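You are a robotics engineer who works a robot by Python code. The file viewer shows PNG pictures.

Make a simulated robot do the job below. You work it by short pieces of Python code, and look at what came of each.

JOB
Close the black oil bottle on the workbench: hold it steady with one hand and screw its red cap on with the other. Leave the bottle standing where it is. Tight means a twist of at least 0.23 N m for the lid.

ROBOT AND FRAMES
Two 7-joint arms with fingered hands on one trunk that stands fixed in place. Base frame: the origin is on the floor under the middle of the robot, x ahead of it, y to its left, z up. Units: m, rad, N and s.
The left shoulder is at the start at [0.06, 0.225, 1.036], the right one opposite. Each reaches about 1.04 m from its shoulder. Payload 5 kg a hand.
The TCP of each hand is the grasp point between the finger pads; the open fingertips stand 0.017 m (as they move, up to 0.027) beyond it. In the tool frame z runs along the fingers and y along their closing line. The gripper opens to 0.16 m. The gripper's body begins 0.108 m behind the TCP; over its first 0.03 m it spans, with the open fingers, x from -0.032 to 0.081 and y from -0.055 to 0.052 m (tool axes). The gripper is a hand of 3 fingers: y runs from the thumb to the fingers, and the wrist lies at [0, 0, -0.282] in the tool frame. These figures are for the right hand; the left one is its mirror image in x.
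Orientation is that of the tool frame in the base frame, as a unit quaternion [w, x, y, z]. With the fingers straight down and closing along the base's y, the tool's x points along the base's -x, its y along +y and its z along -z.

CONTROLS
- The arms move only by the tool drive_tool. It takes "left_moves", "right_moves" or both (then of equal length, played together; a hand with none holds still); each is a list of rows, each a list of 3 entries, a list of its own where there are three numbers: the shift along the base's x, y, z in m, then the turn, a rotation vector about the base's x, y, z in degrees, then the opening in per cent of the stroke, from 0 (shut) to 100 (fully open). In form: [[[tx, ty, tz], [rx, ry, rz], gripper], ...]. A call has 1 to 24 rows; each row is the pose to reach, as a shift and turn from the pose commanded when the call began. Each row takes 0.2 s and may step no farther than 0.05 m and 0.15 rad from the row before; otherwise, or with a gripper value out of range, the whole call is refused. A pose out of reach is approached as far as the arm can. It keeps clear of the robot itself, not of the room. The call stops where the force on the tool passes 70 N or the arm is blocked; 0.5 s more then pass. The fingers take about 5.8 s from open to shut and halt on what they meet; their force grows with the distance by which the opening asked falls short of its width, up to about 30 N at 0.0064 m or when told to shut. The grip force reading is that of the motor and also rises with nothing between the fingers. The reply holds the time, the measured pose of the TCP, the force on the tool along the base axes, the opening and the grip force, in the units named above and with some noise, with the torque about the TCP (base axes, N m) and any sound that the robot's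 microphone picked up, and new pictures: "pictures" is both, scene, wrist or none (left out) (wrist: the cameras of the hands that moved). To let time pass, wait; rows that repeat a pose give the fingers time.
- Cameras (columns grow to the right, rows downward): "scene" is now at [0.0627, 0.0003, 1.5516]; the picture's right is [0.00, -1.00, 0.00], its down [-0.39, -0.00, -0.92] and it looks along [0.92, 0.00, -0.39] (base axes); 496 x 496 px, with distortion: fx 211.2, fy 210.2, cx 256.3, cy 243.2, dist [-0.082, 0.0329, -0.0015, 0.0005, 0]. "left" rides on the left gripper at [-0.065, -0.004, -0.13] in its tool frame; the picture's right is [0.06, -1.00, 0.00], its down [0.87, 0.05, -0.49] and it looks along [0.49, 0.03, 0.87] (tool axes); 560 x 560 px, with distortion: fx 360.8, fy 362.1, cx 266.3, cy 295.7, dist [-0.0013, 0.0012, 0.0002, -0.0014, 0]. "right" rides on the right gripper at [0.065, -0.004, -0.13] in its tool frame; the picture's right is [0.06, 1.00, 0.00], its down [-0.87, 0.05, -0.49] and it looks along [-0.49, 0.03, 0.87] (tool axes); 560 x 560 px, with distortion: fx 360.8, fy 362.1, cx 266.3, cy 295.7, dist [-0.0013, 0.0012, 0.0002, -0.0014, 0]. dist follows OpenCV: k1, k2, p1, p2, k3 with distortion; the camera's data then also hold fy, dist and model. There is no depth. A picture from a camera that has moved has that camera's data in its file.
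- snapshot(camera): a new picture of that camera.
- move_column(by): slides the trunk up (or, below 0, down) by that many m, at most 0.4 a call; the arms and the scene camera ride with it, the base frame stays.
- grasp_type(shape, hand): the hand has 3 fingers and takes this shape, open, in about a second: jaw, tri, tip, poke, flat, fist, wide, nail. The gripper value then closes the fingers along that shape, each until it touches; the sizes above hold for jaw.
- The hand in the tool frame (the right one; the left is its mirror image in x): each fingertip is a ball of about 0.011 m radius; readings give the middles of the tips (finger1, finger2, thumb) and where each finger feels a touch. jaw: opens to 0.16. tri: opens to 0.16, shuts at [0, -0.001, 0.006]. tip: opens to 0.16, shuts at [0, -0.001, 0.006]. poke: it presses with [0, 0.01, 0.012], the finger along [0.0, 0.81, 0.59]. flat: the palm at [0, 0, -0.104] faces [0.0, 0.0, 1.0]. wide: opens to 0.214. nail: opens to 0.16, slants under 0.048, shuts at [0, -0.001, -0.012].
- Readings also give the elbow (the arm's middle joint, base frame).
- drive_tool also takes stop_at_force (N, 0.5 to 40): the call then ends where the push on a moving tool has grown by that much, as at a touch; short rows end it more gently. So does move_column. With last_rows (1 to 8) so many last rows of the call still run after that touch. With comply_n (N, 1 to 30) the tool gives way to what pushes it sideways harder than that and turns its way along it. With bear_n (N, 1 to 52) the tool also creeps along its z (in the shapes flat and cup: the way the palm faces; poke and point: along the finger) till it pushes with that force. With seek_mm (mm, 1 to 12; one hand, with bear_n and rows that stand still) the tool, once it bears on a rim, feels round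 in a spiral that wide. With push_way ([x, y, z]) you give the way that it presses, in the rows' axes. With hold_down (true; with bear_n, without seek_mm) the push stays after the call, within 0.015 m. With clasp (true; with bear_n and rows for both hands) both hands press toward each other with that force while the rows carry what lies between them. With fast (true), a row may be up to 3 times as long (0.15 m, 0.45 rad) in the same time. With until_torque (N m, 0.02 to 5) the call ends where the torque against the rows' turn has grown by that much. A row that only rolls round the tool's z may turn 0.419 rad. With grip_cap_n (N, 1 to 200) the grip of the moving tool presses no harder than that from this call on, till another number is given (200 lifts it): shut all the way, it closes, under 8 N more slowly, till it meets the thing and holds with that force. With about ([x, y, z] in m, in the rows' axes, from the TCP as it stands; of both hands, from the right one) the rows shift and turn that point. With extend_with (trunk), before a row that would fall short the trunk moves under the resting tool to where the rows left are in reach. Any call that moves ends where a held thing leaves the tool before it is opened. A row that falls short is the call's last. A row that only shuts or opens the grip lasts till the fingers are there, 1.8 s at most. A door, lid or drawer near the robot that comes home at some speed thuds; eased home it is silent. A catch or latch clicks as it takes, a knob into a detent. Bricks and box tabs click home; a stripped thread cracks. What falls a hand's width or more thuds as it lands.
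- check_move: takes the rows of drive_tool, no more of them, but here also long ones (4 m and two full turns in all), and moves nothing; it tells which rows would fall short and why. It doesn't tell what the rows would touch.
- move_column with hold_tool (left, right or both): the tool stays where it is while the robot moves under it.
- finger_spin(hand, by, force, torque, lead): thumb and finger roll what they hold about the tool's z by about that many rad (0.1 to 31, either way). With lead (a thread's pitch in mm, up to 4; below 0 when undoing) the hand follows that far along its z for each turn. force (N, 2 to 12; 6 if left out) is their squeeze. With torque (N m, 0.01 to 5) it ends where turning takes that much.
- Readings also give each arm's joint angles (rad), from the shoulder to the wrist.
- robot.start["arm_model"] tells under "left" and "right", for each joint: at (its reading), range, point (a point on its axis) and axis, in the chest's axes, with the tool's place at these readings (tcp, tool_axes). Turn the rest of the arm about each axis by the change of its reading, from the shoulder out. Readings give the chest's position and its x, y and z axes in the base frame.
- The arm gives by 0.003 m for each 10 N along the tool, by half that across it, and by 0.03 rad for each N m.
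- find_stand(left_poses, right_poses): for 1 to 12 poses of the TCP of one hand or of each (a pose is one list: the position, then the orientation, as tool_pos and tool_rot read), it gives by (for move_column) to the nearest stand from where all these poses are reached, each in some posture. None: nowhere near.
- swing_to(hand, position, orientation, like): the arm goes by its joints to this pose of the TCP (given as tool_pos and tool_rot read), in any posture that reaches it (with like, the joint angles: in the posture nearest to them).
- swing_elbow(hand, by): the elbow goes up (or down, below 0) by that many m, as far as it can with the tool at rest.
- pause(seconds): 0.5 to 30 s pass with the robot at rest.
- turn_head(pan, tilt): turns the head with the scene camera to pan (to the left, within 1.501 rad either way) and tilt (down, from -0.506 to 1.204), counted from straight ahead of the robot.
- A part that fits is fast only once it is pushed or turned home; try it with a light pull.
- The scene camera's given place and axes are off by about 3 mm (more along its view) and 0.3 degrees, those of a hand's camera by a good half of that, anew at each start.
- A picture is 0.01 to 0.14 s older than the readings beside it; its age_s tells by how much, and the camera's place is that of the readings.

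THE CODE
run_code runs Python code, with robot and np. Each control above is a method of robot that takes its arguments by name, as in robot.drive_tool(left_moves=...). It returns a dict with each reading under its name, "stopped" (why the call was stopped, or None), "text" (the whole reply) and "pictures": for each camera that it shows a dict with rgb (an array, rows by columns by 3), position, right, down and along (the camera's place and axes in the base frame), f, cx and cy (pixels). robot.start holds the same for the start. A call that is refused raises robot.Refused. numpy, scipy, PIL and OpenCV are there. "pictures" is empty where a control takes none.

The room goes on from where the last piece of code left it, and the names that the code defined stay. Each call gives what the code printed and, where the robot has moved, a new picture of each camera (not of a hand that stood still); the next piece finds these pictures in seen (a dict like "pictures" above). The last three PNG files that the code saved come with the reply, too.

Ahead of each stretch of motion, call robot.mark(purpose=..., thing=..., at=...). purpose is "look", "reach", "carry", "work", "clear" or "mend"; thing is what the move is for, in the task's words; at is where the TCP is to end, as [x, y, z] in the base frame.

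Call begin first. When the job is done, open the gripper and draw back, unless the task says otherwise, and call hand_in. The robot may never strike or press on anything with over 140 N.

Request:
begin()

```text
The code runs in /workdir/runs/start0.
clock: 0.0
left_tool_pos: [0.5155, 0.1306, 1.3175]
left_tool_rot: [0.0, 0.001, 1.0, 0.0]
left_wrist_force: [-1.1, 0.0, 0.5]
left_wrist_torque: [-0.02, 0.0, -0.01]
left_grip_width: 0.1601
left_finger_force: 0.1
left_shape: jaw
left_fingertips: [[-0.0151, 0.0905, 0.0063], [0.0147, 0.0911, 0.0058], [-0.0006, -0.0918, 0.0048]]
left_joint angles: [-0.754, 0.492, -0.438, 0.747, -1.436, 2.861, 0.565]
left_elbow: [0.2321, 0.2095, 1.4005]
right_tool_pos: [0.4834, -0.2247, 1.2443]
right_tool_rot: [0.0, 0.0, 1.0, 0.0]
right_wrist_force: [0.2, -0.1, 0.2]
right_wrist_torque: [0.01, 0.02, -0.03]
right_grip_width: 0.1599
right_finger_force: 0.0
right_shape: jaw
right_fingertips: [[0.0159, 0.0905, 0.0065], [-0.0155, 0.0903, 0.0059], [-0.0004, -0.0915, 0.005]]
right_joint angles: [-0.363, 0.169, 0.019, 1.309, -1.134, 2.238, -2.04]
right_elbow: [0.1603, -0.3221, 1.4174]
trunk travel left (down, up): [-0.424, 0.166]
chest position: [0.0008, -0.0006, 1.0348]
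chest axes: [[1.0, -0.0002, -0.0001], [0.0002, 1.0, 0.0], [0.0001, 0.0, 1.0]]
head pan, tilt: [0.003, 0.4]
at 0 s; pictures: scene, right, left
```

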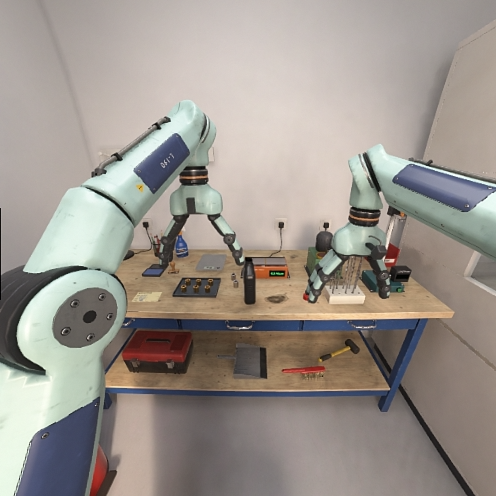

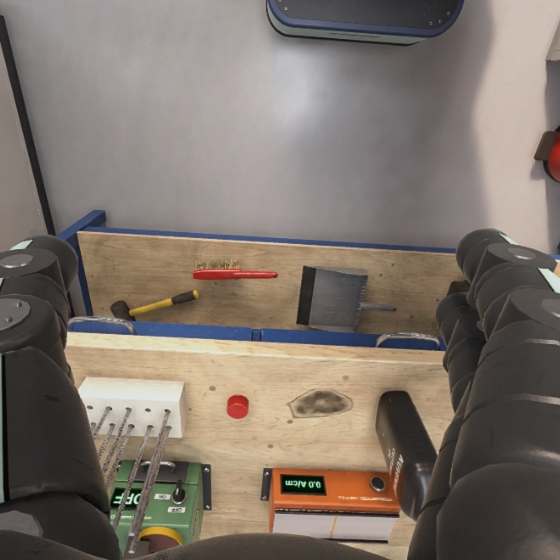

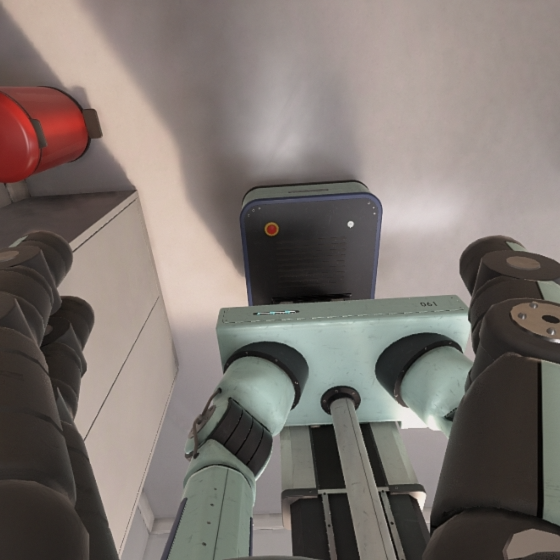

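```python
from PIL import Image
import cv2, json
S=robot.start
print(S.keys())
for k,v in S['pictures'].items():
    print(k,{a:b for a,b in v.items() if a!='rgb'})
print(json.dumps(S['arm_model']))
def crop(p,box,s,name):
    im=Image.fromarray(p['rgb']).crop(box); im=im.resize((im.width*s,im.height*s),Image.BICUBIC); im.save(name)
crop(S['pictures']['scene'],(190,220,370,340),6,'a.png')
crop(S['pictures']['right'],(180,340,480,560),4,'b.png')
```

```text
dict_keys(['stopped', 'text', 'clock', 'left_tool_pos', 'left_tool_rot', 'left_wrist_force', 'left_wrist_torque', 'left_grip_width', 'left_finger_force', 'left_shape', 'left_fingertips', 'left_joint angles', 'left_elbow', 'right_tool_pos', 'right_tool_rot', 'right_wrist_force', 'right_wrist_torque', 'right_grip_width', 'right_finger_force', 'right_shape', 'right_fingertips', 'right_joint angles', 'right_elbow', 'trunk travel left (down, up)', 'chest position', 'chest axes', 'head pan, tilt', 'pictures', 'arm_model'])
scene {'position': array([6.2700e-02, 3.0000e-04, 1.5516e+00]), 'right': array([ 0.003, -1.   ,  0.   ]), 'down': array([-0.3892, -0.0011, -0.9211]), 'along': array([ 0.9211,  0.0027, -0.3892]), 'f': 211.2, 'cx': 256.3, 'cy': 243.2, 'fy': 210.2, 'dist': array([-0.082 ,  0.0329, -0.0015,  0.0005,  0.    ]), 'model': 'radial', 'age_s': 0.016}
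right {'position': array([ 0.4174, -0.2286,  1.3752]), 'right': array([-6.160e-02,  9.981e-01, -8.000e-04]), 'down': array([0.869 , 0.054 , 0.4918]), 'along': array([ 0.4909,  0.0296, -0.8707]), 'f': 360.8, 'cx': 266.3, 'cy': 295.7, 'fy': 362.1, 'dist': array([-0.0013,  0.0012,  0.0002, -0.0014,  0.    ]), 'model': 'radial', 'age_s': 0.018}
left {'position': array([0.5804, 0.1261, 1.4479]), 'right': array([-0.064 , -0.9979,  0.0011]), 'down': array([-0.8695,  0.0564,  0.4907]), 'along': array([-0.4897,  0.0305, -0.8713]), 'f': 360.8, 'cx': 266.3, 'cy': 295.7, 'fy': 362.1, 'dist': array([-0.0013,  0.0012,  0.0002, -0.0014,  0.    ]), 'model': 'radial', 'age_s': 0.04}
{"left": {"at": [-0.75433, 0.49271, -0.43895, 0.74665, -1.43676, 2.8599, 0.56618], "range": [[-2.25147, 2.25147], [-1.46608, 2.05949], [-2.56563, 2.56563], [0.03491, 2.56563], [-2.86234, 2.86234], [-2.86234, 2.86234], [-3.00197, 3.00197]], "point": [[0.0599, 0.1663, -0.1603], [0.0599, 0.2249, 0.0001], [0.1015, 0.2246, 0.1132], [0.2323, 0.2096, 0.3646], [0.3121, 0.1916, 0.4519], [0.5152, 0.131, 0.565], [0.5153, 0.1309, 0.495]], "axis": [[-0.0001, 0.3429, 0.9394], [0.6848, 0.6845, -0.2499], [-0.3446, 0.0022, -0.9387], [0.3471, 0.9294, -0.1253], [-0.8454, 0.2522, -0.4709], [-0.7311, 0.4649, 0.4994], [-0.0007, 0.0006, 1.0]], "slides": [false, false, false, false, false, false, false], "tcp": [0.5154, 0.1308, 0.2833], "tool_axes": [[-1.0, 0.0001, -0.0007], [0.0001, 1.0, -0.0006], [0.0007, -0.0006, -1.0]]}, "right": {"at": [-0.3639, 0.1693, 0.0185, 1.30987, -1.13481, 2.23699, -2.03977], "range": [[-2.25147, 2.25147], [-1.46608, 2.05949], [-2.56563, 2.56563], [0.03491, 2.56563], [-2.86234, 2.86234], [-2.86234, 2.86234], [-3.00197, 3.00197]], "point": [[0.0599, -0.1662, -0.1603], [0.0599, -0.2248, 0.0001], [0.0789, -0.2587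, 0.1141], [0.1587, -0.3222, 0.379], [0.26, -0.301, 0.4391], [0.482, -0.2248, 0.4903], [0.482, -0.2248, 0.4203]], "axis": [[0.0001, 0.3429, -0.9394], [-0.3559, 0.8779, 0.3204], [0.1574, -0.2816, 0.9465], [-0.3729, 0.8705, 0.321], [0.9241, 0.3172, 0.2133], [0.3916, 0.7723, -0.5002], [0.0001, 0.0, -1.0]], "slides": [false, false, false, false, false, false, false], "tcp": [0.482, -0.2248, 0.2086], "tool_axes": [[-1.0, 0.0002, -0.0001], [0.0002, 1.0, 0.0], [0.0001, 0.0, -1.0]]}}
at 0 s; pictures: a.png, b.png
```

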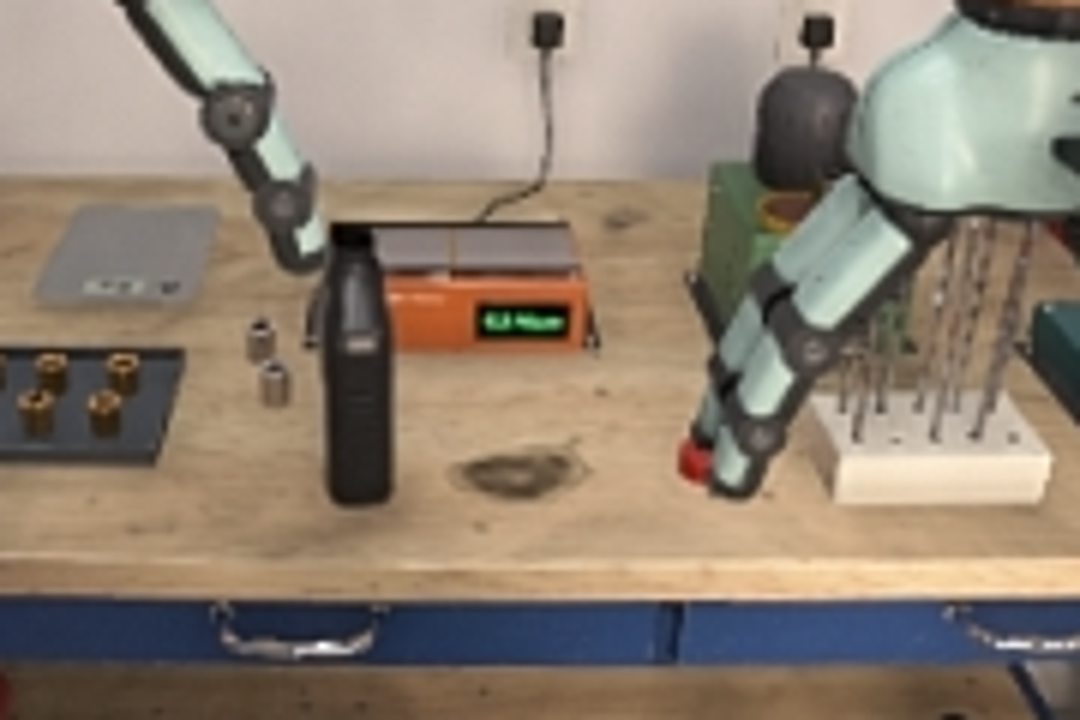

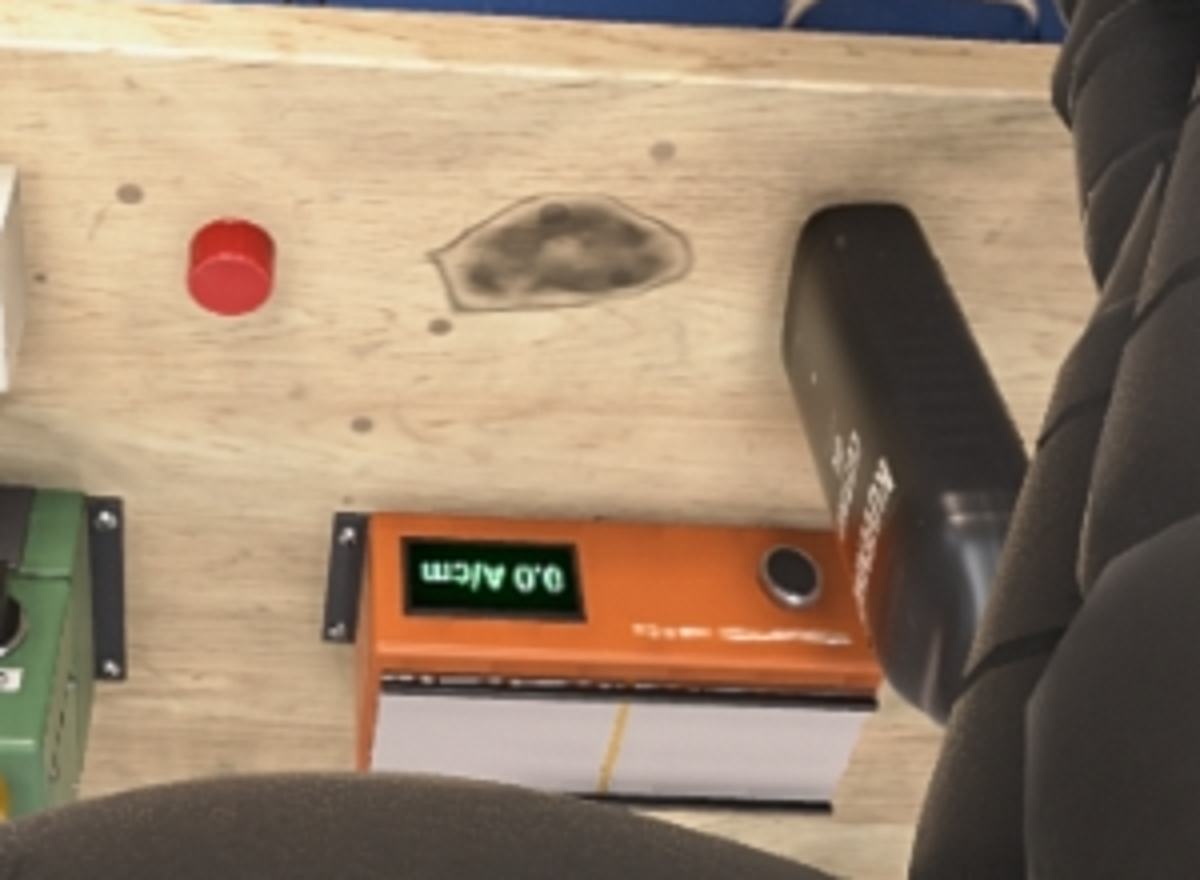

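```python
from scipy.spatial.transform import Rotation as Rot
def K(p): return np.array([[p['f'],0,p['cx']],[0,p['fy'],p['cy']],[0,0,1.]])
def RM(p): return np.array([p['right'],p['down'],p['along']]).T
def ray(p,u,v):
    q=cv2.undistortPoints(np.array([[[u,v]]],float),K(p),np.array(p['dist']))[0,0]
    d=RM(p)@np.array([q[0],q[1],1]); return np.array(p['position']),d/np.linalg.norm(d)
def proj(p,X):
    X=np.atleast_2d(np.array(X,float)); c=(X-p['position'])@RM(p)
    return cv2.projectPoints(c,np.zeros(3),np.zeros(3),K(p),np.array(p['dist']))[0][:,0]
def tri(*rs):
    A=np.zeros((3,3));b=np.zeros(3)
    for o,d in rs:
        M=np.eye(3)-np.outer(d,d);A+=M;b+=M@o
    X=np.linalg.solve(A,b)
    return X.round(4),[round(float(np.linalg.norm(np.cross(X-o,d))),4) for o,d in rs]
def onz(p,u,v,z):
    o,d=ray(p,u,v); return (o+d*(z-o[2])/d[2]).round(4)
sc=S['pictures']['scene']; rc=S['pictures']['right']
A=lambda u,v:(190+(u+.5)/6-.5,220+(v+.5)/6-.5)
B=lambda u,v:(180+(u+.5)/4-.5,340+(v+.5)/4-.5)
for n,a,b in [('stain',(520,474),(565,252)),('disp',(522,322),(493,578)),('spot',(601,392),(362,425)),('spot2',(480,526),(663,151)),('orangecorner',(584,350),(372,514)),('white',(834,502),(17,168)),('bottlebase',(360,504),(862,204)),('shoulder',(360,344),(990,505))]:
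    print(n,tri(ray(sc,*A(*a)),ray(rc,*B(*b))))
# averaged snapshots
def avg(cam,n=6):
    ps=[robot.snapshot(camera=cam)['pictures'][cam] for i in range(n)]
    p=dict(ps[-1]); p['rgb']=np.mean([q['rgb'] for q in ps],0).round().astype(np.uint8)
    for k in ['position','right','down','along']: p[k]=np.mean([q[k] for q in ps],0)
    return p
sc2=avg('scene',4)
def crop(p,box,s,name,g=1.0):
    a=(255*(p['rgb']/255.)**g).astype(np.uint8)
    im=Image.fromarray(a).crop(box); im=im.resize((im.width*s,im.height*s),Image.BICUBIC); im.save(name)
crop(sc2,(225,245,325,315),12,'a.png',0.6)
```

```text
stain (array([ 0.9111, -0.0966,  0.8923]), [0.0018, 0.0018])
disp (array([ 1.1019, -0.1122,  0.9259]), [0.0001, 0.0001])
spot (array([ 1.0441, -0.1822,  0.8846]), [0.0005, 0.0005])
spot2 (array([ 0.8507, -0.0605,  0.8886]), [0.0017, 0.0017])
orangecorner (array([ 1.101 , -0.1732,  0.8943]), [0.0005, 0.0005])
white (array([ 0.8743, -0.3469,  0.8918]), [0.0009, 0.0009])
bottlebase (array([0.8746, 0.0344, 0.8907]), [0.0017, 0.0017])
shoulder (array([0.8723, 0.0326, 1.0432]), [0.0013, 0.0013])
at 0 s; pictures: a.png
```

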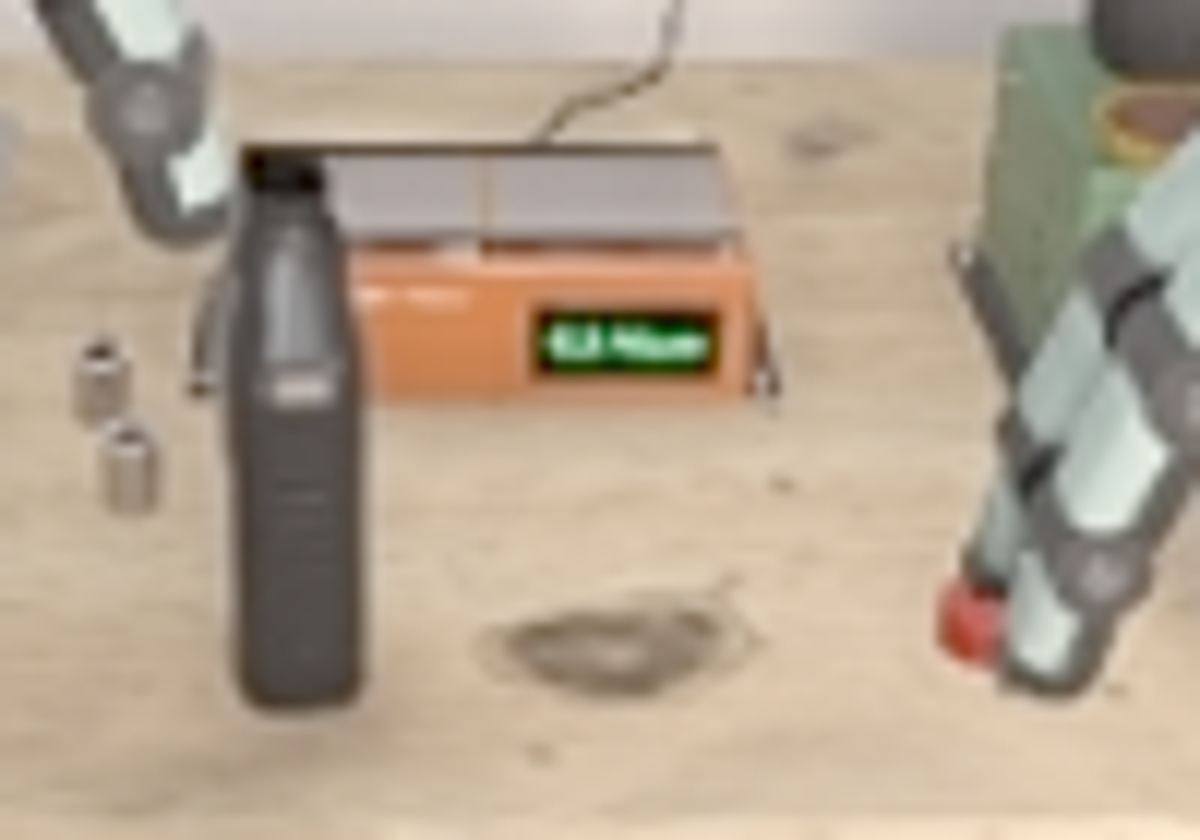

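```python
C=lambda u,v:(225+(u+.5)/12-.5,245+(v+.5)/12-.5)
zb=0.89
print('cap base near',onz(rc,*B(232,217),zb))
for h in [0.018,0.022,0.026]:
    print(h,[onz(rc,*B(*q),zb+h) for q in [(231,283),(231,252),(231,316),(188,281),(274,283)]])
print('bottle base',[onz(rc,*B(*q),zb) for q in [(810,212),(908,206),(783,350)]],[onz(sc,*C(*q),zb) for q in [(238,690),(366,690),(300,714)]])
def onx(p,u,v,x):
    o,d=ray(p,u,v); return (o+d*(x-o[0])/d[0]).round(4)
for x in [0.9,0.92,0.94,0.96]: print(x,[onx(sc,*C(*q),x) for q in [(285,165),(246,175),(325,175)]])
def quat(R):
    q=Rot.from_matrix(R).as_quat(); return [q[3],q[0],q[1],q[2]]
def Rq(q): return Rot.from_quat([q[1],q[2],q[3],q[0]]).as_matrix()
Rd=Rq([0,0,1,0])
print(robot.find_stand(right_poses=[[0.92,-0.23,0.905,0,0,1,0],[0.94,0.04,1.13,0,0,1,0]])['text'])
print(robot.check_move(right_moves=[[[0.43,0,-0.2],[0,0,0],50],[[0.43,0,-0.335],[0,0,0],50],[[0.44,0.1,-0.08],[0,0,0],50],[[0.46,0.265,-0.08],[0,0,0],50],[[0.46,0.265,-0.13],[0,0,0],50]])['text'])
```

```text
cap base near [ 0.8986 -0.2516  0.89  ]
0.018 [array([ 0.9212, -0.2503,  0.908 ]), array([ 0.9019, -0.2507,  0.908 ]), array([ 0.9424, -0.2498,  0.908 ]), array([ 0.9211, -0.2697,  0.908 ]), array([ 0.92  , -0.2308,  0.908 ])]
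0.022 [array([ 0.9169, -0.2501,  0.912 ]), array([ 0.8978, -0.2505,  0.912 ]), array([ 0.9379, -0.2496,  0.912 ]), array([ 0.9168, -0.2693,  0.912 ]), array([ 0.9157, -0.2308,  0.912 ])]
0.026 [array([ 0.9126, -0.2499,  0.916 ]), array([ 0.8936, -0.2503,  0.916 ]), array([ 0.9334, -0.2494,  0.916 ]), array([ 0.9125, -0.269 ,  0.916 ]), array([ 0.9114, -0.2308,  0.916 ])]
bottle base [array([0.8794, 0.011 , 0.89  ]), array([0.8731, 0.0547, 0.89  ]), array([0.9696, 0.0178, 0.89  ])] [array([0.8894, 0.0608, 0.89  ]), array([0.8897, 0.0089, 0.89  ]), array([0.8745, 0.0352, 0.89  ])]
0.9 [array([0.9   , 0.0383, 1.1246]), array([0.9   , 0.0529, 1.1204]), array([0.9   , 0.0236, 1.1205])]
0.92 [array([0.92  , 0.0392, 1.1144]), array([0.92  , 0.0541, 1.1101]), array([0.92  , 0.0241, 1.1102])]
0.94 [array([0.94  , 0.0402, 1.1042]), array([0.94  , 0.0554, 1.0998]), array([0.94  , 0.0247, 1.0999])]
0.96 [array([0.96  , 0.0411, 1.094 ]), array([0.96  , 0.0566, 1.0895]), array([0.96  , 0.0252, 1.0896])]
by: None
right hand would fall short: row 1, 2, 3, 4, 5 (row 1: the arm is stretched; short by 0.212 m and 0.0 rad; no clear posture reaches the last pose from here; with extend_with the robot looks for a place from which the rows are in reach)
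right fingertips at the last pose, as now bent (base frame): [[0.927, 0.13, 1.107], [0.957, 0.13, 1.107], [0.942, -0.052, 1.109]]
at 0 s; pictures: scene
```

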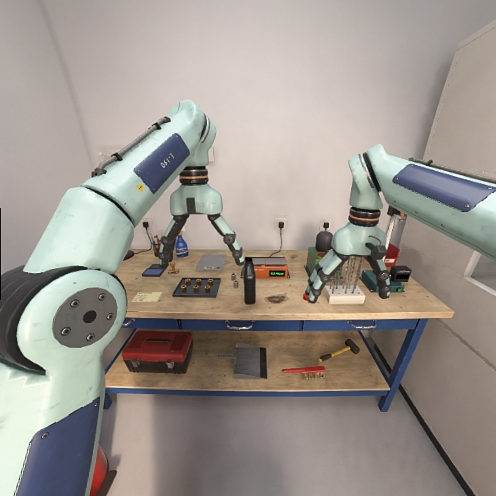

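```python
from scipy.optimize import least_squares
AM=S['arm_model']
def fk(side,q,chest=(0.0008,-0.0006,1.0348)):
    m=AM[side]; R=np.eye(3); t=np.zeros(3); pts=[]
    for i in range(7):
        p=np.array(m['point'][i]); a=np.array(m['axis'][i]); a=a/np.linalg.norm(a)
        pts.append(R@p+t)
        Ri=Rot.from_rotvec(a*(q[i]-m['at'][i])).as_matrix()
        t=R@(p-Ri@p)+t; R=R@Ri
    return R@np.array(m['tcp'])+t+chest, R@np.array(m['tool_axes']).T, np.array(pts)+chest
for q4 in [0.035,0.1,0.2,0.3,0.4,0.5]:
    q=list(AM['right']['at']); q[3]=q4; P=fk('right',q)[2]; print(q4,np.linalg.norm(P[5]-P[1]).round(4))
Rz=lambda d:Rot.from_euler('z',d,degrees=True).as_matrix()
def Rright(th,psi,a=14.5):
    t=np.radians(th)
    Rp=np.array([[np.cos(t),0,np.sin(t)],[0,-1,0],[np.sin(t),0,-np.cos(t)]]).T
    return Rz(psi)@Rp@Rz(-a)
def Rleft(th,psi):
    t=np.radians(th)
    return Rz(psi)@np.array([[-np.cos(t),0,-np.sin(t)],[0,1,0],[np.sin(t),0,-np.cos(t)]]).T
pc=np.array([-0.0075,-0.0005,0.008])
neck=np.array([0.952,0.04,1.10])
for th in [45,55,62,70]:
    out=[]
    for psi in [-30,-25,-20,-15,-10,0,17,35,45,50,55,60]:
        R=Rright(th,psi); p=neck-R@pc
        out.append((psi,robot.find_stand(right_poses=[list(p)+quat(R)])['by']))
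    print(th,out)
```

```text
0.035 0.7563
0.1 0.758
0.2 0.759
0.3 0.7582
0.4 0.7555
0.5 0.7509
45 [(-30, None), (-25, None), (-20, None), (-15, None), (-10, None), (0, None), (17, None), (35, None), (45, None), (50, None), (55, None), (60, None)]
55 [(-30, None), (-25, None), (-20, None), (-15, None), (-10, None), (0, None), (17, 0.1), (35, None), (45, None), (50, None), (55, None), (60, None)]
62 [(-30, None), (-25, None), (-20, None), (-15, None), (-10, None), (0, 0.1), (17, 0.1), (35, 0.1), (45, None), (50, None), (55, None), (60, None)]
70 [(-30, None), (-25, None), (-20, None), (-15, 0.1), (-10, 0.1), (0, 0.1), (17, 0.1), (35, 0.1), (45, 0.1), (50, None), (55, None), (60, None)]
at 0 s; pictures: scene
```

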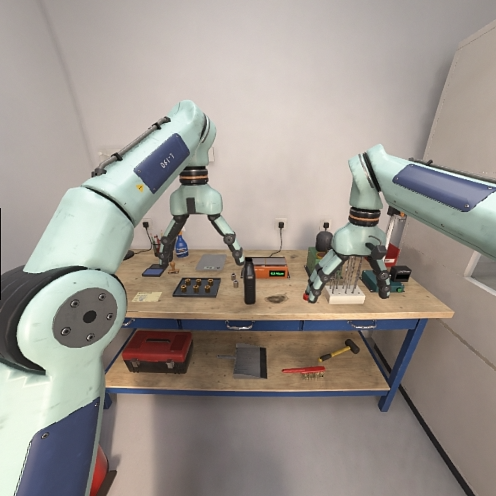

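```python
def wd(p,R,sz=1.135,sy=-0.2254): return np.linalg.norm(p-0.282*R[:,2]-np.array([0.0607,sy,sz]))
for th in [55,62,70,75,80,90]:
    print(th,[(psi,round(wd(neck-Rright(th,psi)@pc,Rright(th,psi)),3)) for psi in [-30,-25,-20,-15,-10,0,17,35,45,50,55,60]])
p0=np.array(S['right_tool_pos'])
for dx in [0.28,0.29,0.30,0.31,0.32,0.33]:
    p=p0+[dx,0,-0.4]
    print(round(wd(p,Rd,1.035),3),robot.check_move(right_moves=[[[dx,0,-0.4],[0,0,0],100]])['text'].split('\n')[0][:130])
def ik(side,p,R,q0,chest,w=0.003):
    m=AM[side]; lo,hi=np.array(m['range']).T
    def f(q):
        pp,RR,_=fk(side,q,chest)
        return np.r_[pp-p,0.3*Rot.from_matrix(RR@R.T).as_rotvec(),w*(q-q0)]
    r=least_squares(f,np.clip(q0,lo+.021,hi-.021),bounds=(lo+.02,hi-.02))
    return r.x,np.linalg.norm(r.fun[:6])
ch=np.array([0.0008,-0.0006,1.14])
rng=np.random.default_rng(0)
R=Rright(72,17); p=neck-R@pc
lo,hi=np.array(AM['right']['range']).T
for i in range(24):
    q,e=ik('right',p,R,rng.uniform(lo,hi),ch)
    if e<0.003: print(q.round(2),fk('right',q,ch)[2][3].round(2))
```

```text
55 [(-30, np.float64(0.801)), (-25, np.float64(0.784)), (-20, np.float64(0.769)), (-15, np.float64(0.755)), (-10, np.float64(0.742)), (0, np.float64(0.723)), (17, np.float64(0.71)), (35, np.float64(0.725)), (45, np.float64(0.745)), (50, np.float64(0.758)), (55, np.float64(0.772)), (60, np.float64(0.788))]
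62 [(-30, np.float64(0.787)), (-25, np.float64(0.768)), (-20, np.float64(0.751)), (-15, np.float64(0.736)), (-10, np.float64(0.722)), (0, np.float64(0.701)), (17, np.float64(0.686)), (35, np.float64(0.703)), (45, np.float64(0.725)), (50, np.float64(0.739)), (55, np.float64(0.755)), (60, np.float64(0.773))]
70 [(-30, np.float64(0.774)), (-25, np.float64(0.754)), (-20, np.float64(0.736)), (-15, np.float64(0.719)), (-10, np.float64(0.703)), (0, np.float64(0.68)), (17, np.float64(0.664)), (35, np.float64(0.682)), (45, np.float64(0.707)), (50, np.float64(0.723)), (55, np.float64(0.74)), (60, np.float64(0.759))]
75 [(-30, np.float64(0.769)), (-25, np.float64(0.748)), (-20, np.float64(0.728)), (-15, np.float64(0.711)), (-10, np.float64(0.695)), (0, np.float64(0.67)), (17, np.float64(0.653)), (35, np.float64(0.673)), (45, np.float64(0.699)), (50, np.float64(0.715)), (55, np.float64(0.733)), (60, np.float64(0.753))]
80 [(-30, np.float64(0.765)), (-25, np.float64(0.743)), (-20, np.float64(0.723)), (-15, np.float64(0.705)), (-10, np.float64(0.689)), (0, np.float64(0.663)), (17, np.float64(0.646)), (35, np.float64(0.666)), (45, np.float64(0.693)), (50, np.float64(0.71)), (55, np.float64(0.728)), (60, np.float64(0.749))]
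90 [(-30, np.float64(0.762)), (-25, np.float64(0.74)), (-20, np.float64(0.72)), (-15, np.float64(0.701)), (-10, np.float64(0.684)), (0, np.float64(0.658)), (17, np.float64(0.641)), (35, np.float64(0.661)), (45, np.float64(0.689)), (50, np.float64(0.706)), (55, np.float64(0.725)), (60, np.float64(0.746))]
0.709 every row is in reach
0.719 every row is in reach
0.728 every row is in reach
0.738 every row is in reach
0.748 every row is in reach
0.758 every row is in reach
[-0.16  1.02  0.25  1.25 -2.68  0.43 -2.98] [ 0.42 -0.22  1.33]
[ 0.05  1.12  0.68  1.25 -2.61  0.59  2.8 ] [ 0.44 -0.27  1.28]
[ 0.27  1.51  1.45  1.25 -2.84  0.96  2.02] [ 0.46 -0.3   1.13]
[-0.23  1.01  0.13  1.25 -2.73  0.39 -2.82] [ 0.41 -0.21  1.34]
[-0.24  1.01  0.11  1.25 -2.75  0.38 -2.79] [ 0.41 -0.2   1.34]
[ 0.03  1.1   0.63  1.25  0.82 -0.57  0.01] [ 0.43 -0.27  1.29]
[-0.86  1.75 -1.83  1.25 -0.37 -0.89 -2.72] [0.35 0.06 1.17]
[ 0.23  1.34  1.16  1.25  0.85 -0.82 -0.41] [ 0.45 -0.3   1.2 ]
[-0.34  1.01 -0.08  1.25  0.43 -0.34  0.82] [ 0.4  -0.18  1.35]
[ 0.16  1.23  0.96  1.25 -2.66  0.72  2.51] [ 0.45 -0.29  1.24]
[ 0.06  1.12  0.69  1.24  0.84 -0.6  -0.05] [ 0.44 -0.27  1.28]
[ 0.26  1.73  1.79  1.25  0.71 -1.1  -0.85] [ 0.45 -0.27  1.06]
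[-0.09  1.04  0.39  1.25  0.75 -0.48  0.22] [ 0.42 -0.24  1.32]
[-0.79  1.27 -1.04  1.25  2.39  0.48 -0.77] [ 0.36 -0.02  1.32]
[ 0.28  1.56  1.52  1.25  0.79 -0.99 -0.66] [ 0.46 -0.3   1.12]
[ 0.25  1.78  1.88  1.25  0.68 -1.13 -0.92] [ 0.45 -0.26  1.05]
at 0 s; pictures: scene
```

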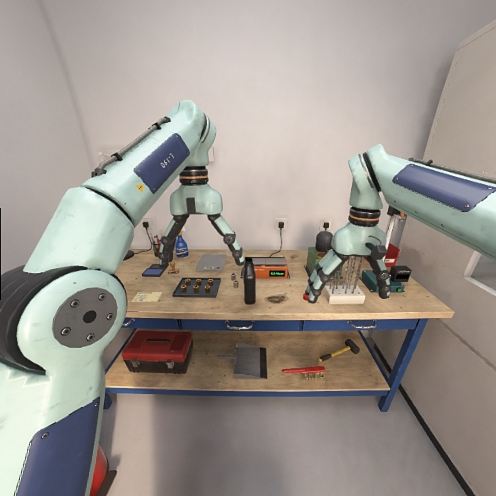

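```python
np.set_printoptions(suppress=True,linewidth=160)
def iksw(side,p,R,sw,q0,chest,lim=False):
    # sw: elbow swivel, 0 up, 90 outward, 180 down
    sg=-1 if side=='right' else 1
    def f(q):
        pp,RR,P=fk(side,q,chest)
        ax=P[5]-P[1]; ax/=np.linalg.norm(ax)
        up=np.array([0,0,1.])-ax*ax[2]; up/=np.linalg.norm(up); out=sg*np.cross(up,ax)
        e=P[3]-P[1]; e-=ax*(e@ax); e/=np.linalg.norm(e)
        return np.r_[pp-p,0.3*Rot.from_matrix(RR@R.T).as_rotvec(),0.1*(e-(np.cos(np.radians(sw))*up+np.sin(np.radians(sw))*out))]
    r=least_squares(f,q0)
    return r.x,np.linalg.norm(r.fun)
cap=np.array([0.917,-0.25,0.903])
for sw in [45,70,90,120,150]:
    print('sw',sw)
    for q0 in [[0.27,1.51,1.45,1.25,-2.84,0.96,2.02],[0.28,1.56,1.52,1.25,0.79,-0.99,-0.66]]:
        q=np.array(q0)
        for psi in [-20,0,17,35,55]:
            R=Rright(70,psi); q,e=iksw('right',neck-R@pc,R,sw,q,ch); print('  ',psi,q.round(2),round(e,3))
        R=Rright(70,0); q,e=iksw('right',cap-R@pc,R,sw,np.array(q0),ch); print('   cap',q.round(2),round(e,3),fk('right',q,ch)[2][3].round(2))
```

```text
sw 45
   -20 [-0.36  1.36  0.49  0.71 -2.43  1.29  2.55] 0.0
   0 [-0.16  1.15  0.51  1.13 -2.48  0.92  2.76] 0.0
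   17 [-0.03  1.07  0.52  1.22 -2.48  0.51  2.86] 0.0
   35 [ 0.06  1.07  0.51  1.12 -0.42  0.04  0.88] 0.0
   55 [ 0.05  1.23  0.46  0.66  0.21  0.76 -0.25] 0.0
   cap [ 0.42  1.12  0.47  1.52 -3.25  0.81  3.38] 0.0 [ 0.41 -0.4   1.23]
   -20 [-0.36  1.36  0.49  0.71  1.44 -1.29  0.13] 0.0
   0 [-0.16  1.15  0.51  1.13  1.15 -0.92  0.11] 0.0
   17 [-0.03  1.07  0.52  1.22  0.92 -0.51 -0.03] 0.0
   35 [ 0.06  1.07  0.51  1.12  2.74 -0.04 -2.25] 0.0
   55 [ 0.05  1.23  0.46  0.66  3.75 -0.76 -3.  ] 0.0
   cap [ 0.42  1.12  0.47  1.52  0.31 -0.81  0.66] 0.0 [ 0.41 -0.4   1.23]
sw 70
   -20 [-0.25  1.45  0.92  0.71 -2.84  1.45  2.39] 0.0
   0 [ 0.01  1.29  0.95  1.13 -2.76  1.14  2.48] 0.0
   17 [ 0.16  1.23  0.97  1.22 -2.57  0.73  2.43] 0.0
   35 [ 0.23  1.22  0.96  1.12 -1.73  0.3   1.69] 0.0
   55 [ 0.15  1.31  0.91  0.66 -0.39  0.74 -0.  ] 0.0
   cap [ 0.65  1.3   0.89  1.52 -3.21  0.87  2.88] 0.0 [ 0.39 -0.46  1.14]
   -20 [-0.25  1.45  0.92  0.71  1.13 -1.45  0.08] 0.0
   0 [ 0.01  1.29  0.95  1.13  1.   -1.14 -0.05] 0.0
   17 [ 0.16  1.23  0.97  1.22  0.95 -0.73 -0.34] 0.0
   35 [ 0.23  1.22  0.96  1.12  1.57 -0.3  -1.3 ] 0.0
   55 [ 0.15  1.31  0.91  0.66  3.14 -0.74 -2.76] 0.0
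   cap [ 0.65  1.3   0.89  1.52  0.39 -0.86  0.2 ] 0.0 [ 0.39 -0.46  1.14]
sw 90
   -20 [-0.2   1.55  1.26  0.71 -3.17  1.54  2.24] 0.0
   0 [ 0.09  1.45  1.27  1.13 -2.99  1.27  2.24] 0.0
   17 [ 0.24  1.4   1.28  1.22 -2.7   0.89  2.13] 0.0
   35 [ 0.31  1.37  1.29  1.12 -1.98  0.53  1.54] 0.0
   55 [ 0.2   1.41  1.25  0.66 -0.87  0.8   0.16] 0.0
   cap [ 0.77  1.49  1.17  1.52 -3.2   0.92  2.51] 0.0 [ 0.37 -0.47  1.07]
   -20 [-0.2   1.55  1.26  0.71  0.87 -1.54 -0.  ] 0.0
   0 [ 0.09  1.45  1.27  1.13  0.86 -1.27 -0.19] 0.0
   17 [ 0.24  1.4   1.28  1.22  0.91 -0.89 -0.54] 0.0
   35 [ 0.31  1.37  1.28  1.12  1.43 -0.53 -1.34] 0.0
   55 [ 0.2   1.41  1.25  0.66  2.69 -0.8  -2.57] 0.0
   cap [ 0.77  1.49  1.17  1.52  0.43 -0.92 -0.15] 0.0 [ 0.37 -0.47  1.07]
sw 120
   -20 [-0.19  1.72  1.75  0.71 -3.63  1.59  2.03] 0.0
   0 [ 0.11  1.71  1.72  1.13 -3.34  1.4   1.89] 0.0
   17 [ 0.26  1.68  1.73  1.22 -2.95  1.1   1.72] 0.0
   35 [ 0.32  1.63  1.74  1.12 -2.33  0.84  1.24] 0.0
   55 [ 0.21  1.56  1.76  0.66 -1.52  0.98  0.25] 0.0
   cap [ 0.83  1.82  1.57  1.52 -3.23  1.    1.97] 0.0 [ 0.35 -0.44  0.96]
   -20 [-0.19  1.72  1.75  0.71  0.46 -1.59 -0.17] 0.0
   0 [ 0.11  1.71  1.72  1.13  0.6  -1.4  -0.45] 0.0
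   17 [ 0.26  1.68  1.73  1.22  0.79 -1.1  -0.83] 0.0
   35 [ 0.32  1.63  1.74  1.12  1.25 -0.84 -1.46] 0.0
   55 [ 0.21  1.56  1.75  0.66  2.14 -0.98 -2.37] 0.0
   cap [ 0.83  1.82  1.57  1.52  0.44 -1.   -0.64] 0.0 [ 0.35 -0.44  0.96]
sw 150
   -20 [-0.26  1.87  2.26  0.71 -4.04  1.53  1.86] 0.0
   0 [ 0.    1.95  2.21  1.13 -3.66  1.42  1.57] 0.0
   17 [ 0.15  1.93  2.2   1.22 -3.23  1.25  1.32] 0.0
   35 [ 0.22  1.87  2.22  1.12 -2.68  1.12  0.92] 0.0
   55 [ 0.15  1.71  2.26  0.66 -2.09  1.19  0.2 ] 0.0
   cap [ 0.76  2.15  2.01  1.52 -3.31  1.07  1.46] 0.0 [ 0.34 -0.35  0.87]
   -20 [-0.26  1.87  2.26  0.71 -0.   -1.53 -0.39] 0.0
   0 [ 0.    1.95  2.21  1.13  0.29 -1.42 -0.77] 0.0
   17 [ 0.15  1.93  2.2   1.22  0.6  -1.25 -1.13] 0.0
   35 [ 0.22  1.87  2.22  1.12  1.06 -1.12 -1.62] 0.0
   55 [ 0.15  1.71  2.26  0.66  1.7  -1.19 -2.29] 0.0
   cap [ 0.76  2.15  2.01  1.52  0.41 -1.07 -1.1 ] 0.0 [ 0.34 -0.35  0.87]
at 0 s; pictures: none, as the robot has not moved
```

```python
robot.mark(purpose='reach',thing='red cap',at=[0.4834,-0.2247,1.3643])
r=robot.move_column(by=0.12)
print(r['text'])
```

```text
clock: 1.9
left_tool_pos: [0.5169, 0.1302, 1.4393]
left_tool_rot: [0.0, 0.001, 1.0, 0.0]
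left_wrist_force: [-0.3, -1.0, 0.1]
left_wrist_torque: [-0.01, 0.02, 0.05]
left_grip_width: 0.1601
left_finger_force: 0.0
left_shape: jaw
left_fingertips: [[-0.0151, 0.0905, 0.0063], [0.0147, 0.0911, 0.0058], [-0.0006, -0.0918, 0.0048]]
left_joint angles: [-0.752, 0.494, -0.435, 0.745, -1.44, 2.861, 0.565]
left_elbow: [0.2336, 0.2103, 1.5231]
right_tool_pos: [0.4829, -0.2246, 1.3638]
right_tool_rot: [0.0, 0.001, 1.0, 0.0]
right_wrist_force: [0.9, 0.2, 1.3]
right_wrist_torque: [0.02, -0.02, -0.02]
right_grip_width: 0.1599
right_finger_force: 0.0
right_shape: jaw
right_fingertips: [[0.0157, 0.0903, 0.0068], [-0.0159, 0.0908, 0.0058], [-0.0004, -0.0915, 0.005]]
right_joint angles: [-0.363, 0.169, 0.019, 1.311, -1.134, 2.236, -2.037]
right_elbow: [0.1595, -0.3214, 1.5329]
trunk travel left (down, up): [-0.544, 0.046]
chest position: [0.0015, 0.0007, 1.1562]
chest axes: [[1.0, 0.0, -0.0002], [0.0, 1.0, 0.0002], [0.0002, -0.0002, 1.0]]
head pan, tilt: [0.003, 0.4]
at 2 s; pictures: scene, right, left
```

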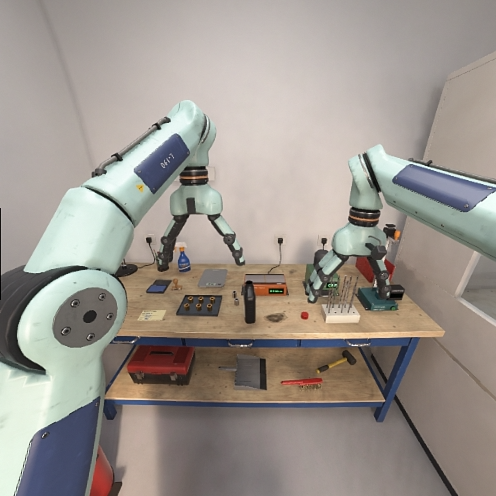

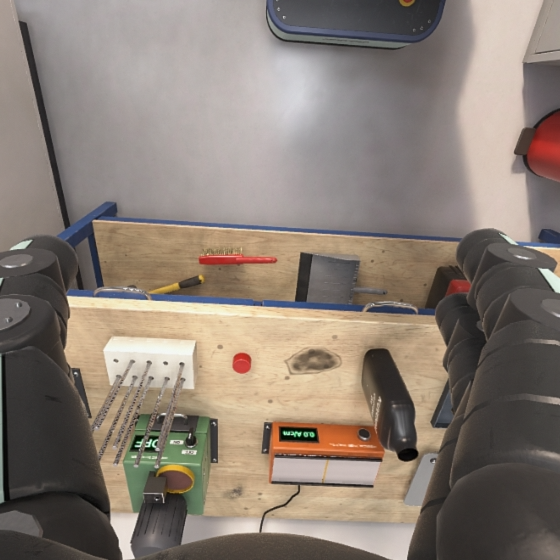

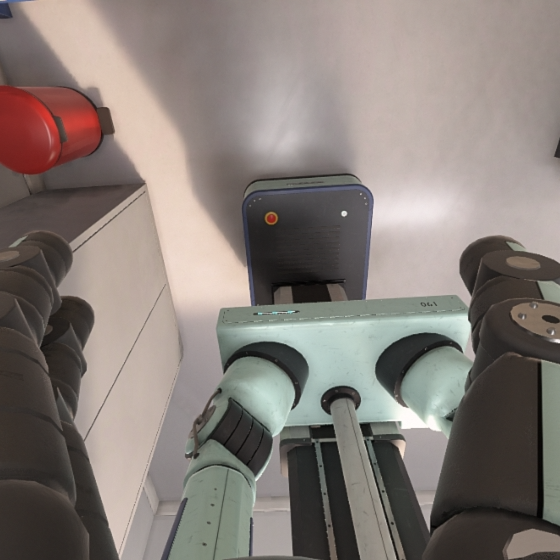

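```python
ch=np.array([0.001,0,1.1555])
rc3=avg('right',4); sc3=avg('scene',4)
crop(rc3,(345,335,435,475),8,'a.png',0.55)
crop(rc3,(222,343,262,383),20,'b.png',1)
crop(sc3,(235,270,320,335),12,'c.png',0.6)
```

```text
at 2 s; pictures: a.png, b.png, c.png
```

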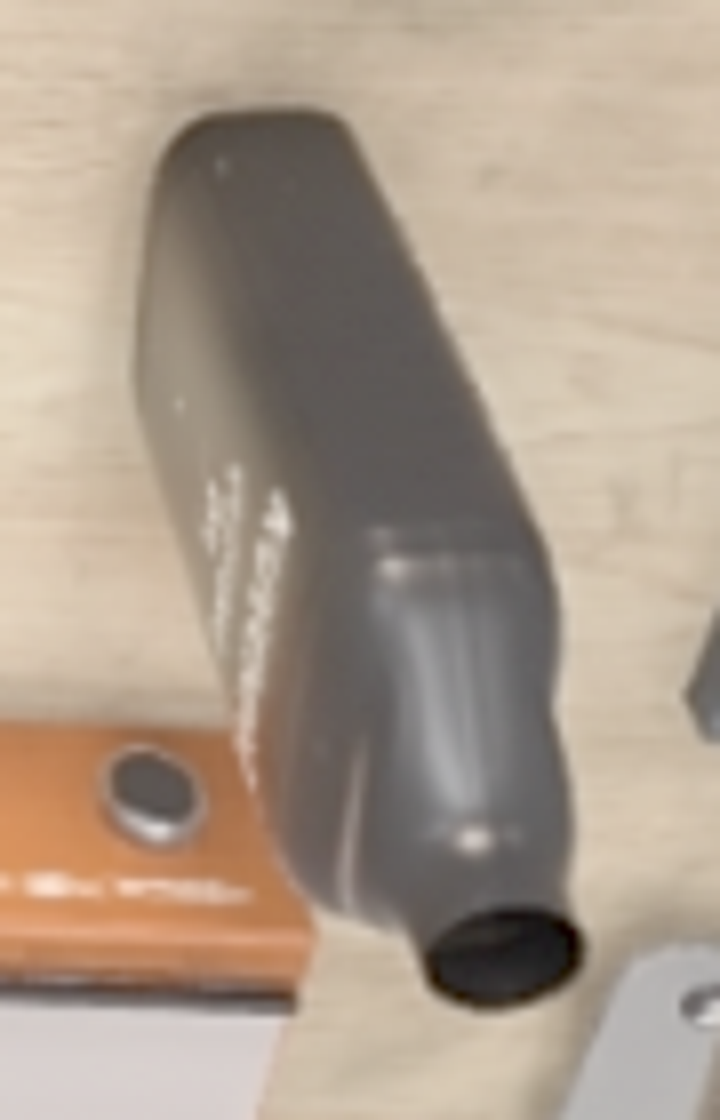

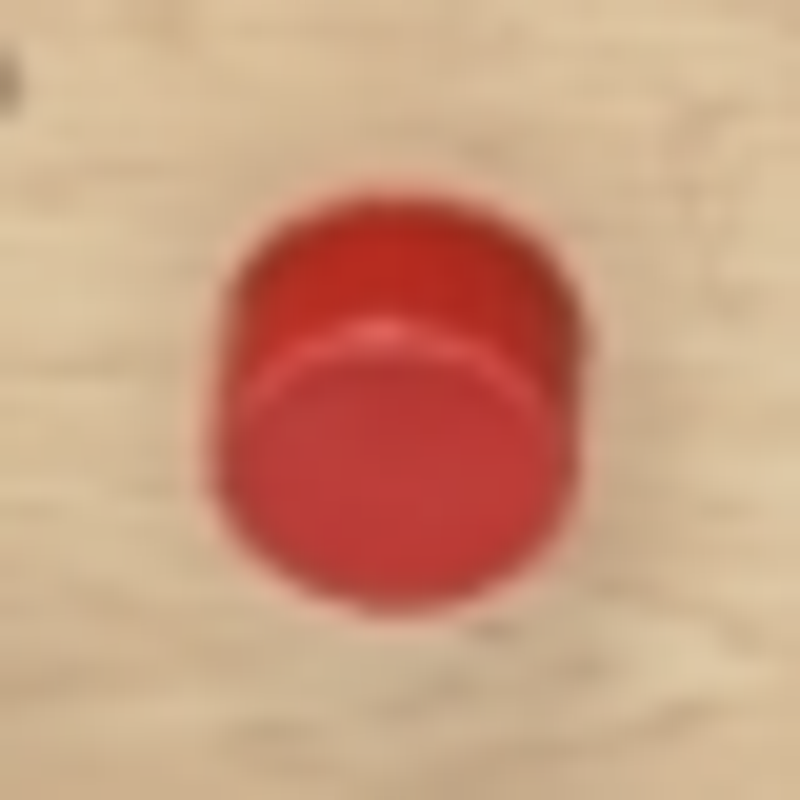

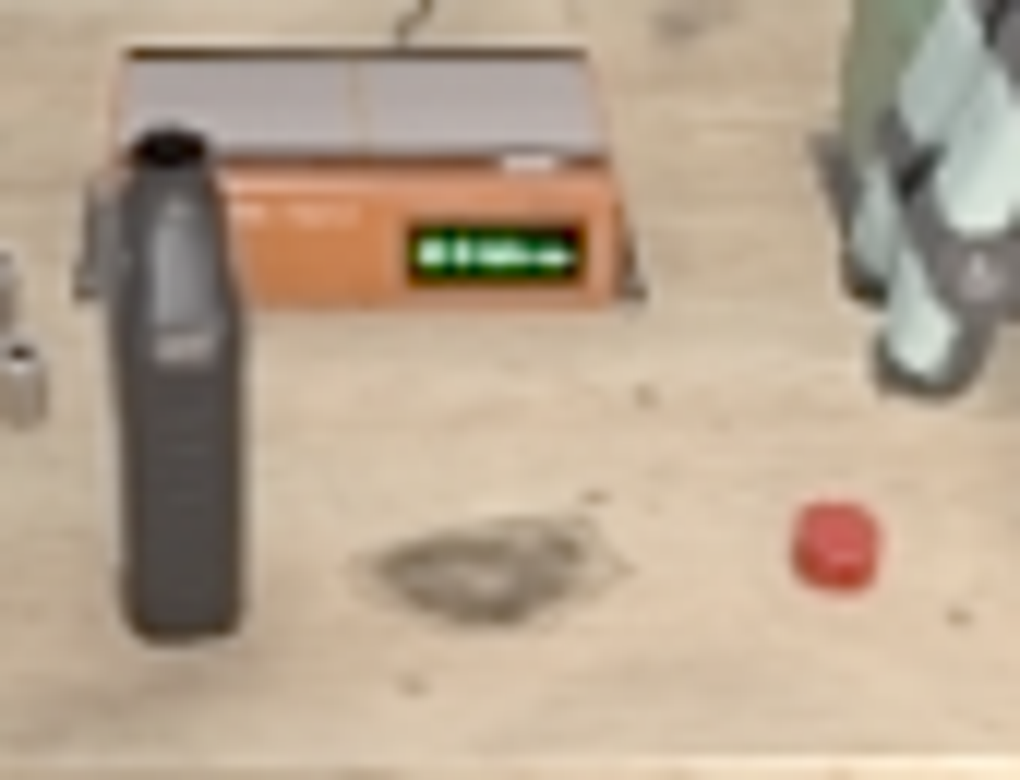

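```python
def U(x0,y0,s): return lambda u,v:(x0+(u+.5)/s-.5,y0+(v+.5)/s-.5)
a=U(345,335,8); b=U(222,343,20); c=U(235,270,12)
print('neck',tri(ray(rc3,*a(505,957)),ray(sc3,*c(170,150)),ray(sc,*C(285,172))))
print('captop',tri(ray(rc3,*b(394,470)),ray(rc,*B(231,283)),ray(sc3,*c(838,530))))
print(onz(rc3,*b(400,192),0.89),[onz(rc3,*b(*q),0.911) for q in [(394,470),(210,465),(580,470),(392,618)]])
print([onz(rc3,*a(*q),1.10) for q in [(424,965),(586,945)]])
print('edge',onz(rc,*B(500,68),0.89))
# left postures
for sw in [45,70,90]:
  for q0 in [[-0.3,1.4,-1.2,1.4,-0.8,0.9,0.5],[-0.3,1.4,-1.2,1.4,2.7,-0.9,-2.1]]:
    q=np.array(q0)
    for p,th in [([0.74,0.04,1.12],85),([0.915,0.036,0.985],85)]:
        q,e=iksw('left',np.array(p),Rleft(th,2),sw,q,ch); print(sw,p,q.round(2),round(e,3),fk('left',q,ch)[2][3].round(2))
```

```text
neck (array([0.9254, 0.0386, 1.1035]), [0.0042, 0.0014, 0.0047])
captop (array([ 0.9224, -0.2501,  0.905 ]), [0.0027, 0.0014, 0.0019])
[ 0.8946 -0.2522  0.89  ] [array([ 0.9141, -0.2511,  0.911 ]), array([ 0.9146, -0.2701,  0.911 ]), array([ 0.913 , -0.2318,  0.911 ]), array([ 0.9341, -0.2507,  0.911 ])]
[array([0.9275, 0.0204, 1.1   ]), array([0.9194, 0.0524, 1.1   ])]
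edge [ 0.8057 -0.1394  0.89  ]
45 [0.74, 0.04, 1.12] [-3.08 -0.9  -2.54  2.1   0.94 -1.77  1.26] 0.0 [0.4  0.3  1.37]
45 [0.915, 0.036, 0.985] [-3.1  -1.3  -2.72  1.42  0.55 -1.33  1.11] 0.0 [0.46 0.25 1.22]
45 [0.74, 0.04, 1.12] [-3.08 -0.9  -2.54  2.1   2.98  1.77 -2.98] 0.0 [0.4  0.3  1.37]
45 [0.915, 0.036, 0.985] [-3.1  -1.3  -2.72  1.42  2.95  1.33 -2.78] 0.0 [0.46 0.25 1.22]
70 [0.74, 0.04, 1.12] [ 0.35  1.16  1.    2.1   0.85 -1.94  0.96] 0.0 [0.43 0.37 1.25]
70 [0.915, 0.036, 0.985] [ 0.26  1.46  0.81  1.42  0.38 -1.36  0.79] 0.0 [0.46 0.3  1.15]
70 [0.74, 0.04, 1.12] [-2.79 -1.16 -2.14  2.1   2.74  1.94 -3.44] 0.0 [0.43 0.37 1.25]
70 [0.915, 0.036, 0.985] [-2.88 -1.46 -2.33  1.42  2.75  1.36 -3.12] 0.0 [0.46 0.3  1.15]
90 [0.74, 0.04, 1.12] [ 3.62 -1.42  4.38  2.1   0.73 -2.    0.68] 0.0 [0.43 0.38 1.15]
90 [0.915, 0.036, 0.985] [ 3.52 -1.63  4.24  1.42  0.23 -1.34  0.52] 0.0 [0.44 0.32 1.08]
90 [0.74, 0.04, 1.12] [ 0.48  1.42  1.24  2.1   2.54  2.   -3.79] 0.0 [0.43 0.38 1.15]
90 [0.915, 0.036, 0.985] [ 0.38  1.63  1.09  1.42  2.62  1.34 -3.37] 0.0 [0.44 0.32 1.08]
at 2 s; pictures: none, as the robot has not moved
```

```python
neck=np.array([0.925,0.038,1.10]); cap=np.array([0.915,-0.251,0.903])
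qL0=np.array(r['left_joint angles']); qR0=np.array(r['right_joint angles'])
pL1=np.array([0.77,0.036,1.08]); RL1=Rleft(80,2)
qL1,e=iksw('left',pL1,RL1,70,np.array([0.35,1.16,1.,2.1,0.85,-1.94,0.96]),ch); print(qL1.round(2),e)
for s in np.linspace(0,1,11):
    p,R,P=fk('left',qL0+s*(qL1-qL0),ch); print(p.round(2),R[:,2].round(2),'wrist',P[5].round(2),'elb',P[3].round(2))
RR1=Rright(65,0); pR1=np.array([0.80,-0.251,1.01])
qR1,e=iksw('right',pR1,RR1,90,np.array([0.77,1.49,1.17,1.52,0.43,-0.92,-0.15]),ch); print(qR1.round(2),e)
for s in np.linspace(0,1,11):
    p,R,P=fk('right',qR0+s*(qR1-qR0),ch); print(p.round(2),R[:,2].round(2),'wrist',P[5].round(2),'elb',P[3].round(2))
rv=lambda R:Rot.from_matrix(R).as_rotvec(degrees=True)
print(robot.check_move(left_moves=[[list(pL1-r['left_tool_pos']),list(rv(RL1@Rd.T)),70]])['text'])
print(robot.check_move(right_moves=[[list(pR1-r['right_tool_pos']),list(rv(RR1@Rd.T)),70]])['text'])
```

```text
[ 0.34  1.2   0.97  2.    0.83 -1.79  0.88] 1.238219682823701e-10
[0.52 0.13 1.44] [ 0.  0. -1.] wrist [0.52 0.13 1.72] elb [0.23 0.21 1.52]
[0.58 0.14 1.36] [ 0.02  0.12 -0.99] wrist [0.58 0.1  1.64] elb [0.26 0.2  1.5 ]
[0.65 0.1  1.27] [ 0.11  0.09 -0.99] wrist [0.62 0.08 1.55] elb [0.3  0.2  1.48]
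[0.71 0.04 1.19] [ 0.21 -0.08 -0.97] wrist [0.65 0.06 1.46] elb [0.33 0.21 1.46]
[ 0.74 -0.05  1.12] [ 0.3  -0.33 -0.89] wrist [0.66 0.05 1.37] elb [0.35 0.22 1.43]
[ 0.76 -0.12  1.09] [ 0.39 -0.55 -0.73] wrist [0.65 0.04 1.29] elb [0.38 0.23 1.41]
[ 0.78 -0.16  1.08] [ 0.53 -0.67 -0.52] wrist [0.63 0.03 1.23] elb [0.4  0.25 1.38]
[ 0.8  -0.16  1.08] [ 0.7  -0.63 -0.34] wrist [0.6  0.02 1.18] elb [0.41 0.28 1.34]
[ 0.81 -0.11  1.08] [ 0.86 -0.46 -0.22] wrist [0.57 0.02 1.15] elb [0.43 0.3  1.31]
[ 0.8  -0.04  1.08] [ 0.96 -0.22 -0.18] wrist [0.53 0.02 1.13] elb [0.43 0.33 1.28]
[0.77 0.04 1.08] [ 0.98  0.03 -0.17] wrist [0.49 0.03 1.13] elb [0.43 0.36 1.24]
[ 0.93  1.32  1.32  1.97  0.79 -1.24 -0.14] 3.731077880760451e-11
[ 0.48 -0.22  1.36] [-0.  0. -1.] wrist [ 0.48 -0.22  1.65] elb [ 0.16 -0.32  1.53]
[ 0.55 -0.18  1.29] [ 0.05  0.05 -1.  ] wrist [ 0.54 -0.2   1.57] elb [ 0.21 -0.32  1.52]
[ 0.6  -0.12  1.22] [ 0.09  0.19 -0.98] wrist [ 0.58 -0.18  1.5 ] elb [ 0.25 -0.32  1.5 ]
[ 0.64 -0.06  1.16] [ 0.14  0.38 -0.91] wrist [ 0.6  -0.17  1.42] elb [ 0.29 -0.33  1.47]
[ 0.68 -0.01  1.12] [ 0.21  0.58 -0.79] wrist [ 0.62 -0.17  1.34] elb [ 0.32 -0.35  1.43]
[0.71 0.03 1.1 ] [ 0.33  0.71 -0.62] wrist [ 0.62 -0.17  1.28] elb [ 0.35 -0.37  1.39]
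[0.75 0.03 1.1 ] [ 0.5   0.74 -0.45] wrist [ 0.61 -0.18  1.22] elb [ 0.37 -0.41  1.35]
[ 0.79 -0.    1.09] [ 0.68  0.65 -0.32] wrist [ 0.6  -0.19  1.18] elb [ 0.37 -0.44  1.3 ]
[ 0.82 -0.07  1.08] [ 0.84  0.47 -0.28] wrist [ 0.58 -0.2   1.15] elb [ 0.37 -0.47  1.25]
[ 0.82 -0.16  1.05] [ 0.92  0.24 -0.32] wrist [ 0.56 -0.22  1.14] elb [ 0.35 -0.5   1.19]
[ 0.8  -0.25  1.01] [ 0.91 -0.   -0.42] wrist [ 0.54 -0.25  1.13] elb [ 0.32 -0.53  1.14]
every row is in reach
left fingertips at the last pose, as now bent (base frame): [[0.774, 0.128, 1.093], [0.769, 0.128, 1.064], [0.777, -0.055, 1.079]]
every row is in reach
right fingertips at the last pose, as now bent (base frame): [[0.82, -0.335, 1.041], [0.808, -0.342, 1.015], [0.794, -0.162, 0.987]]
at 2 s; pictures: scene
```

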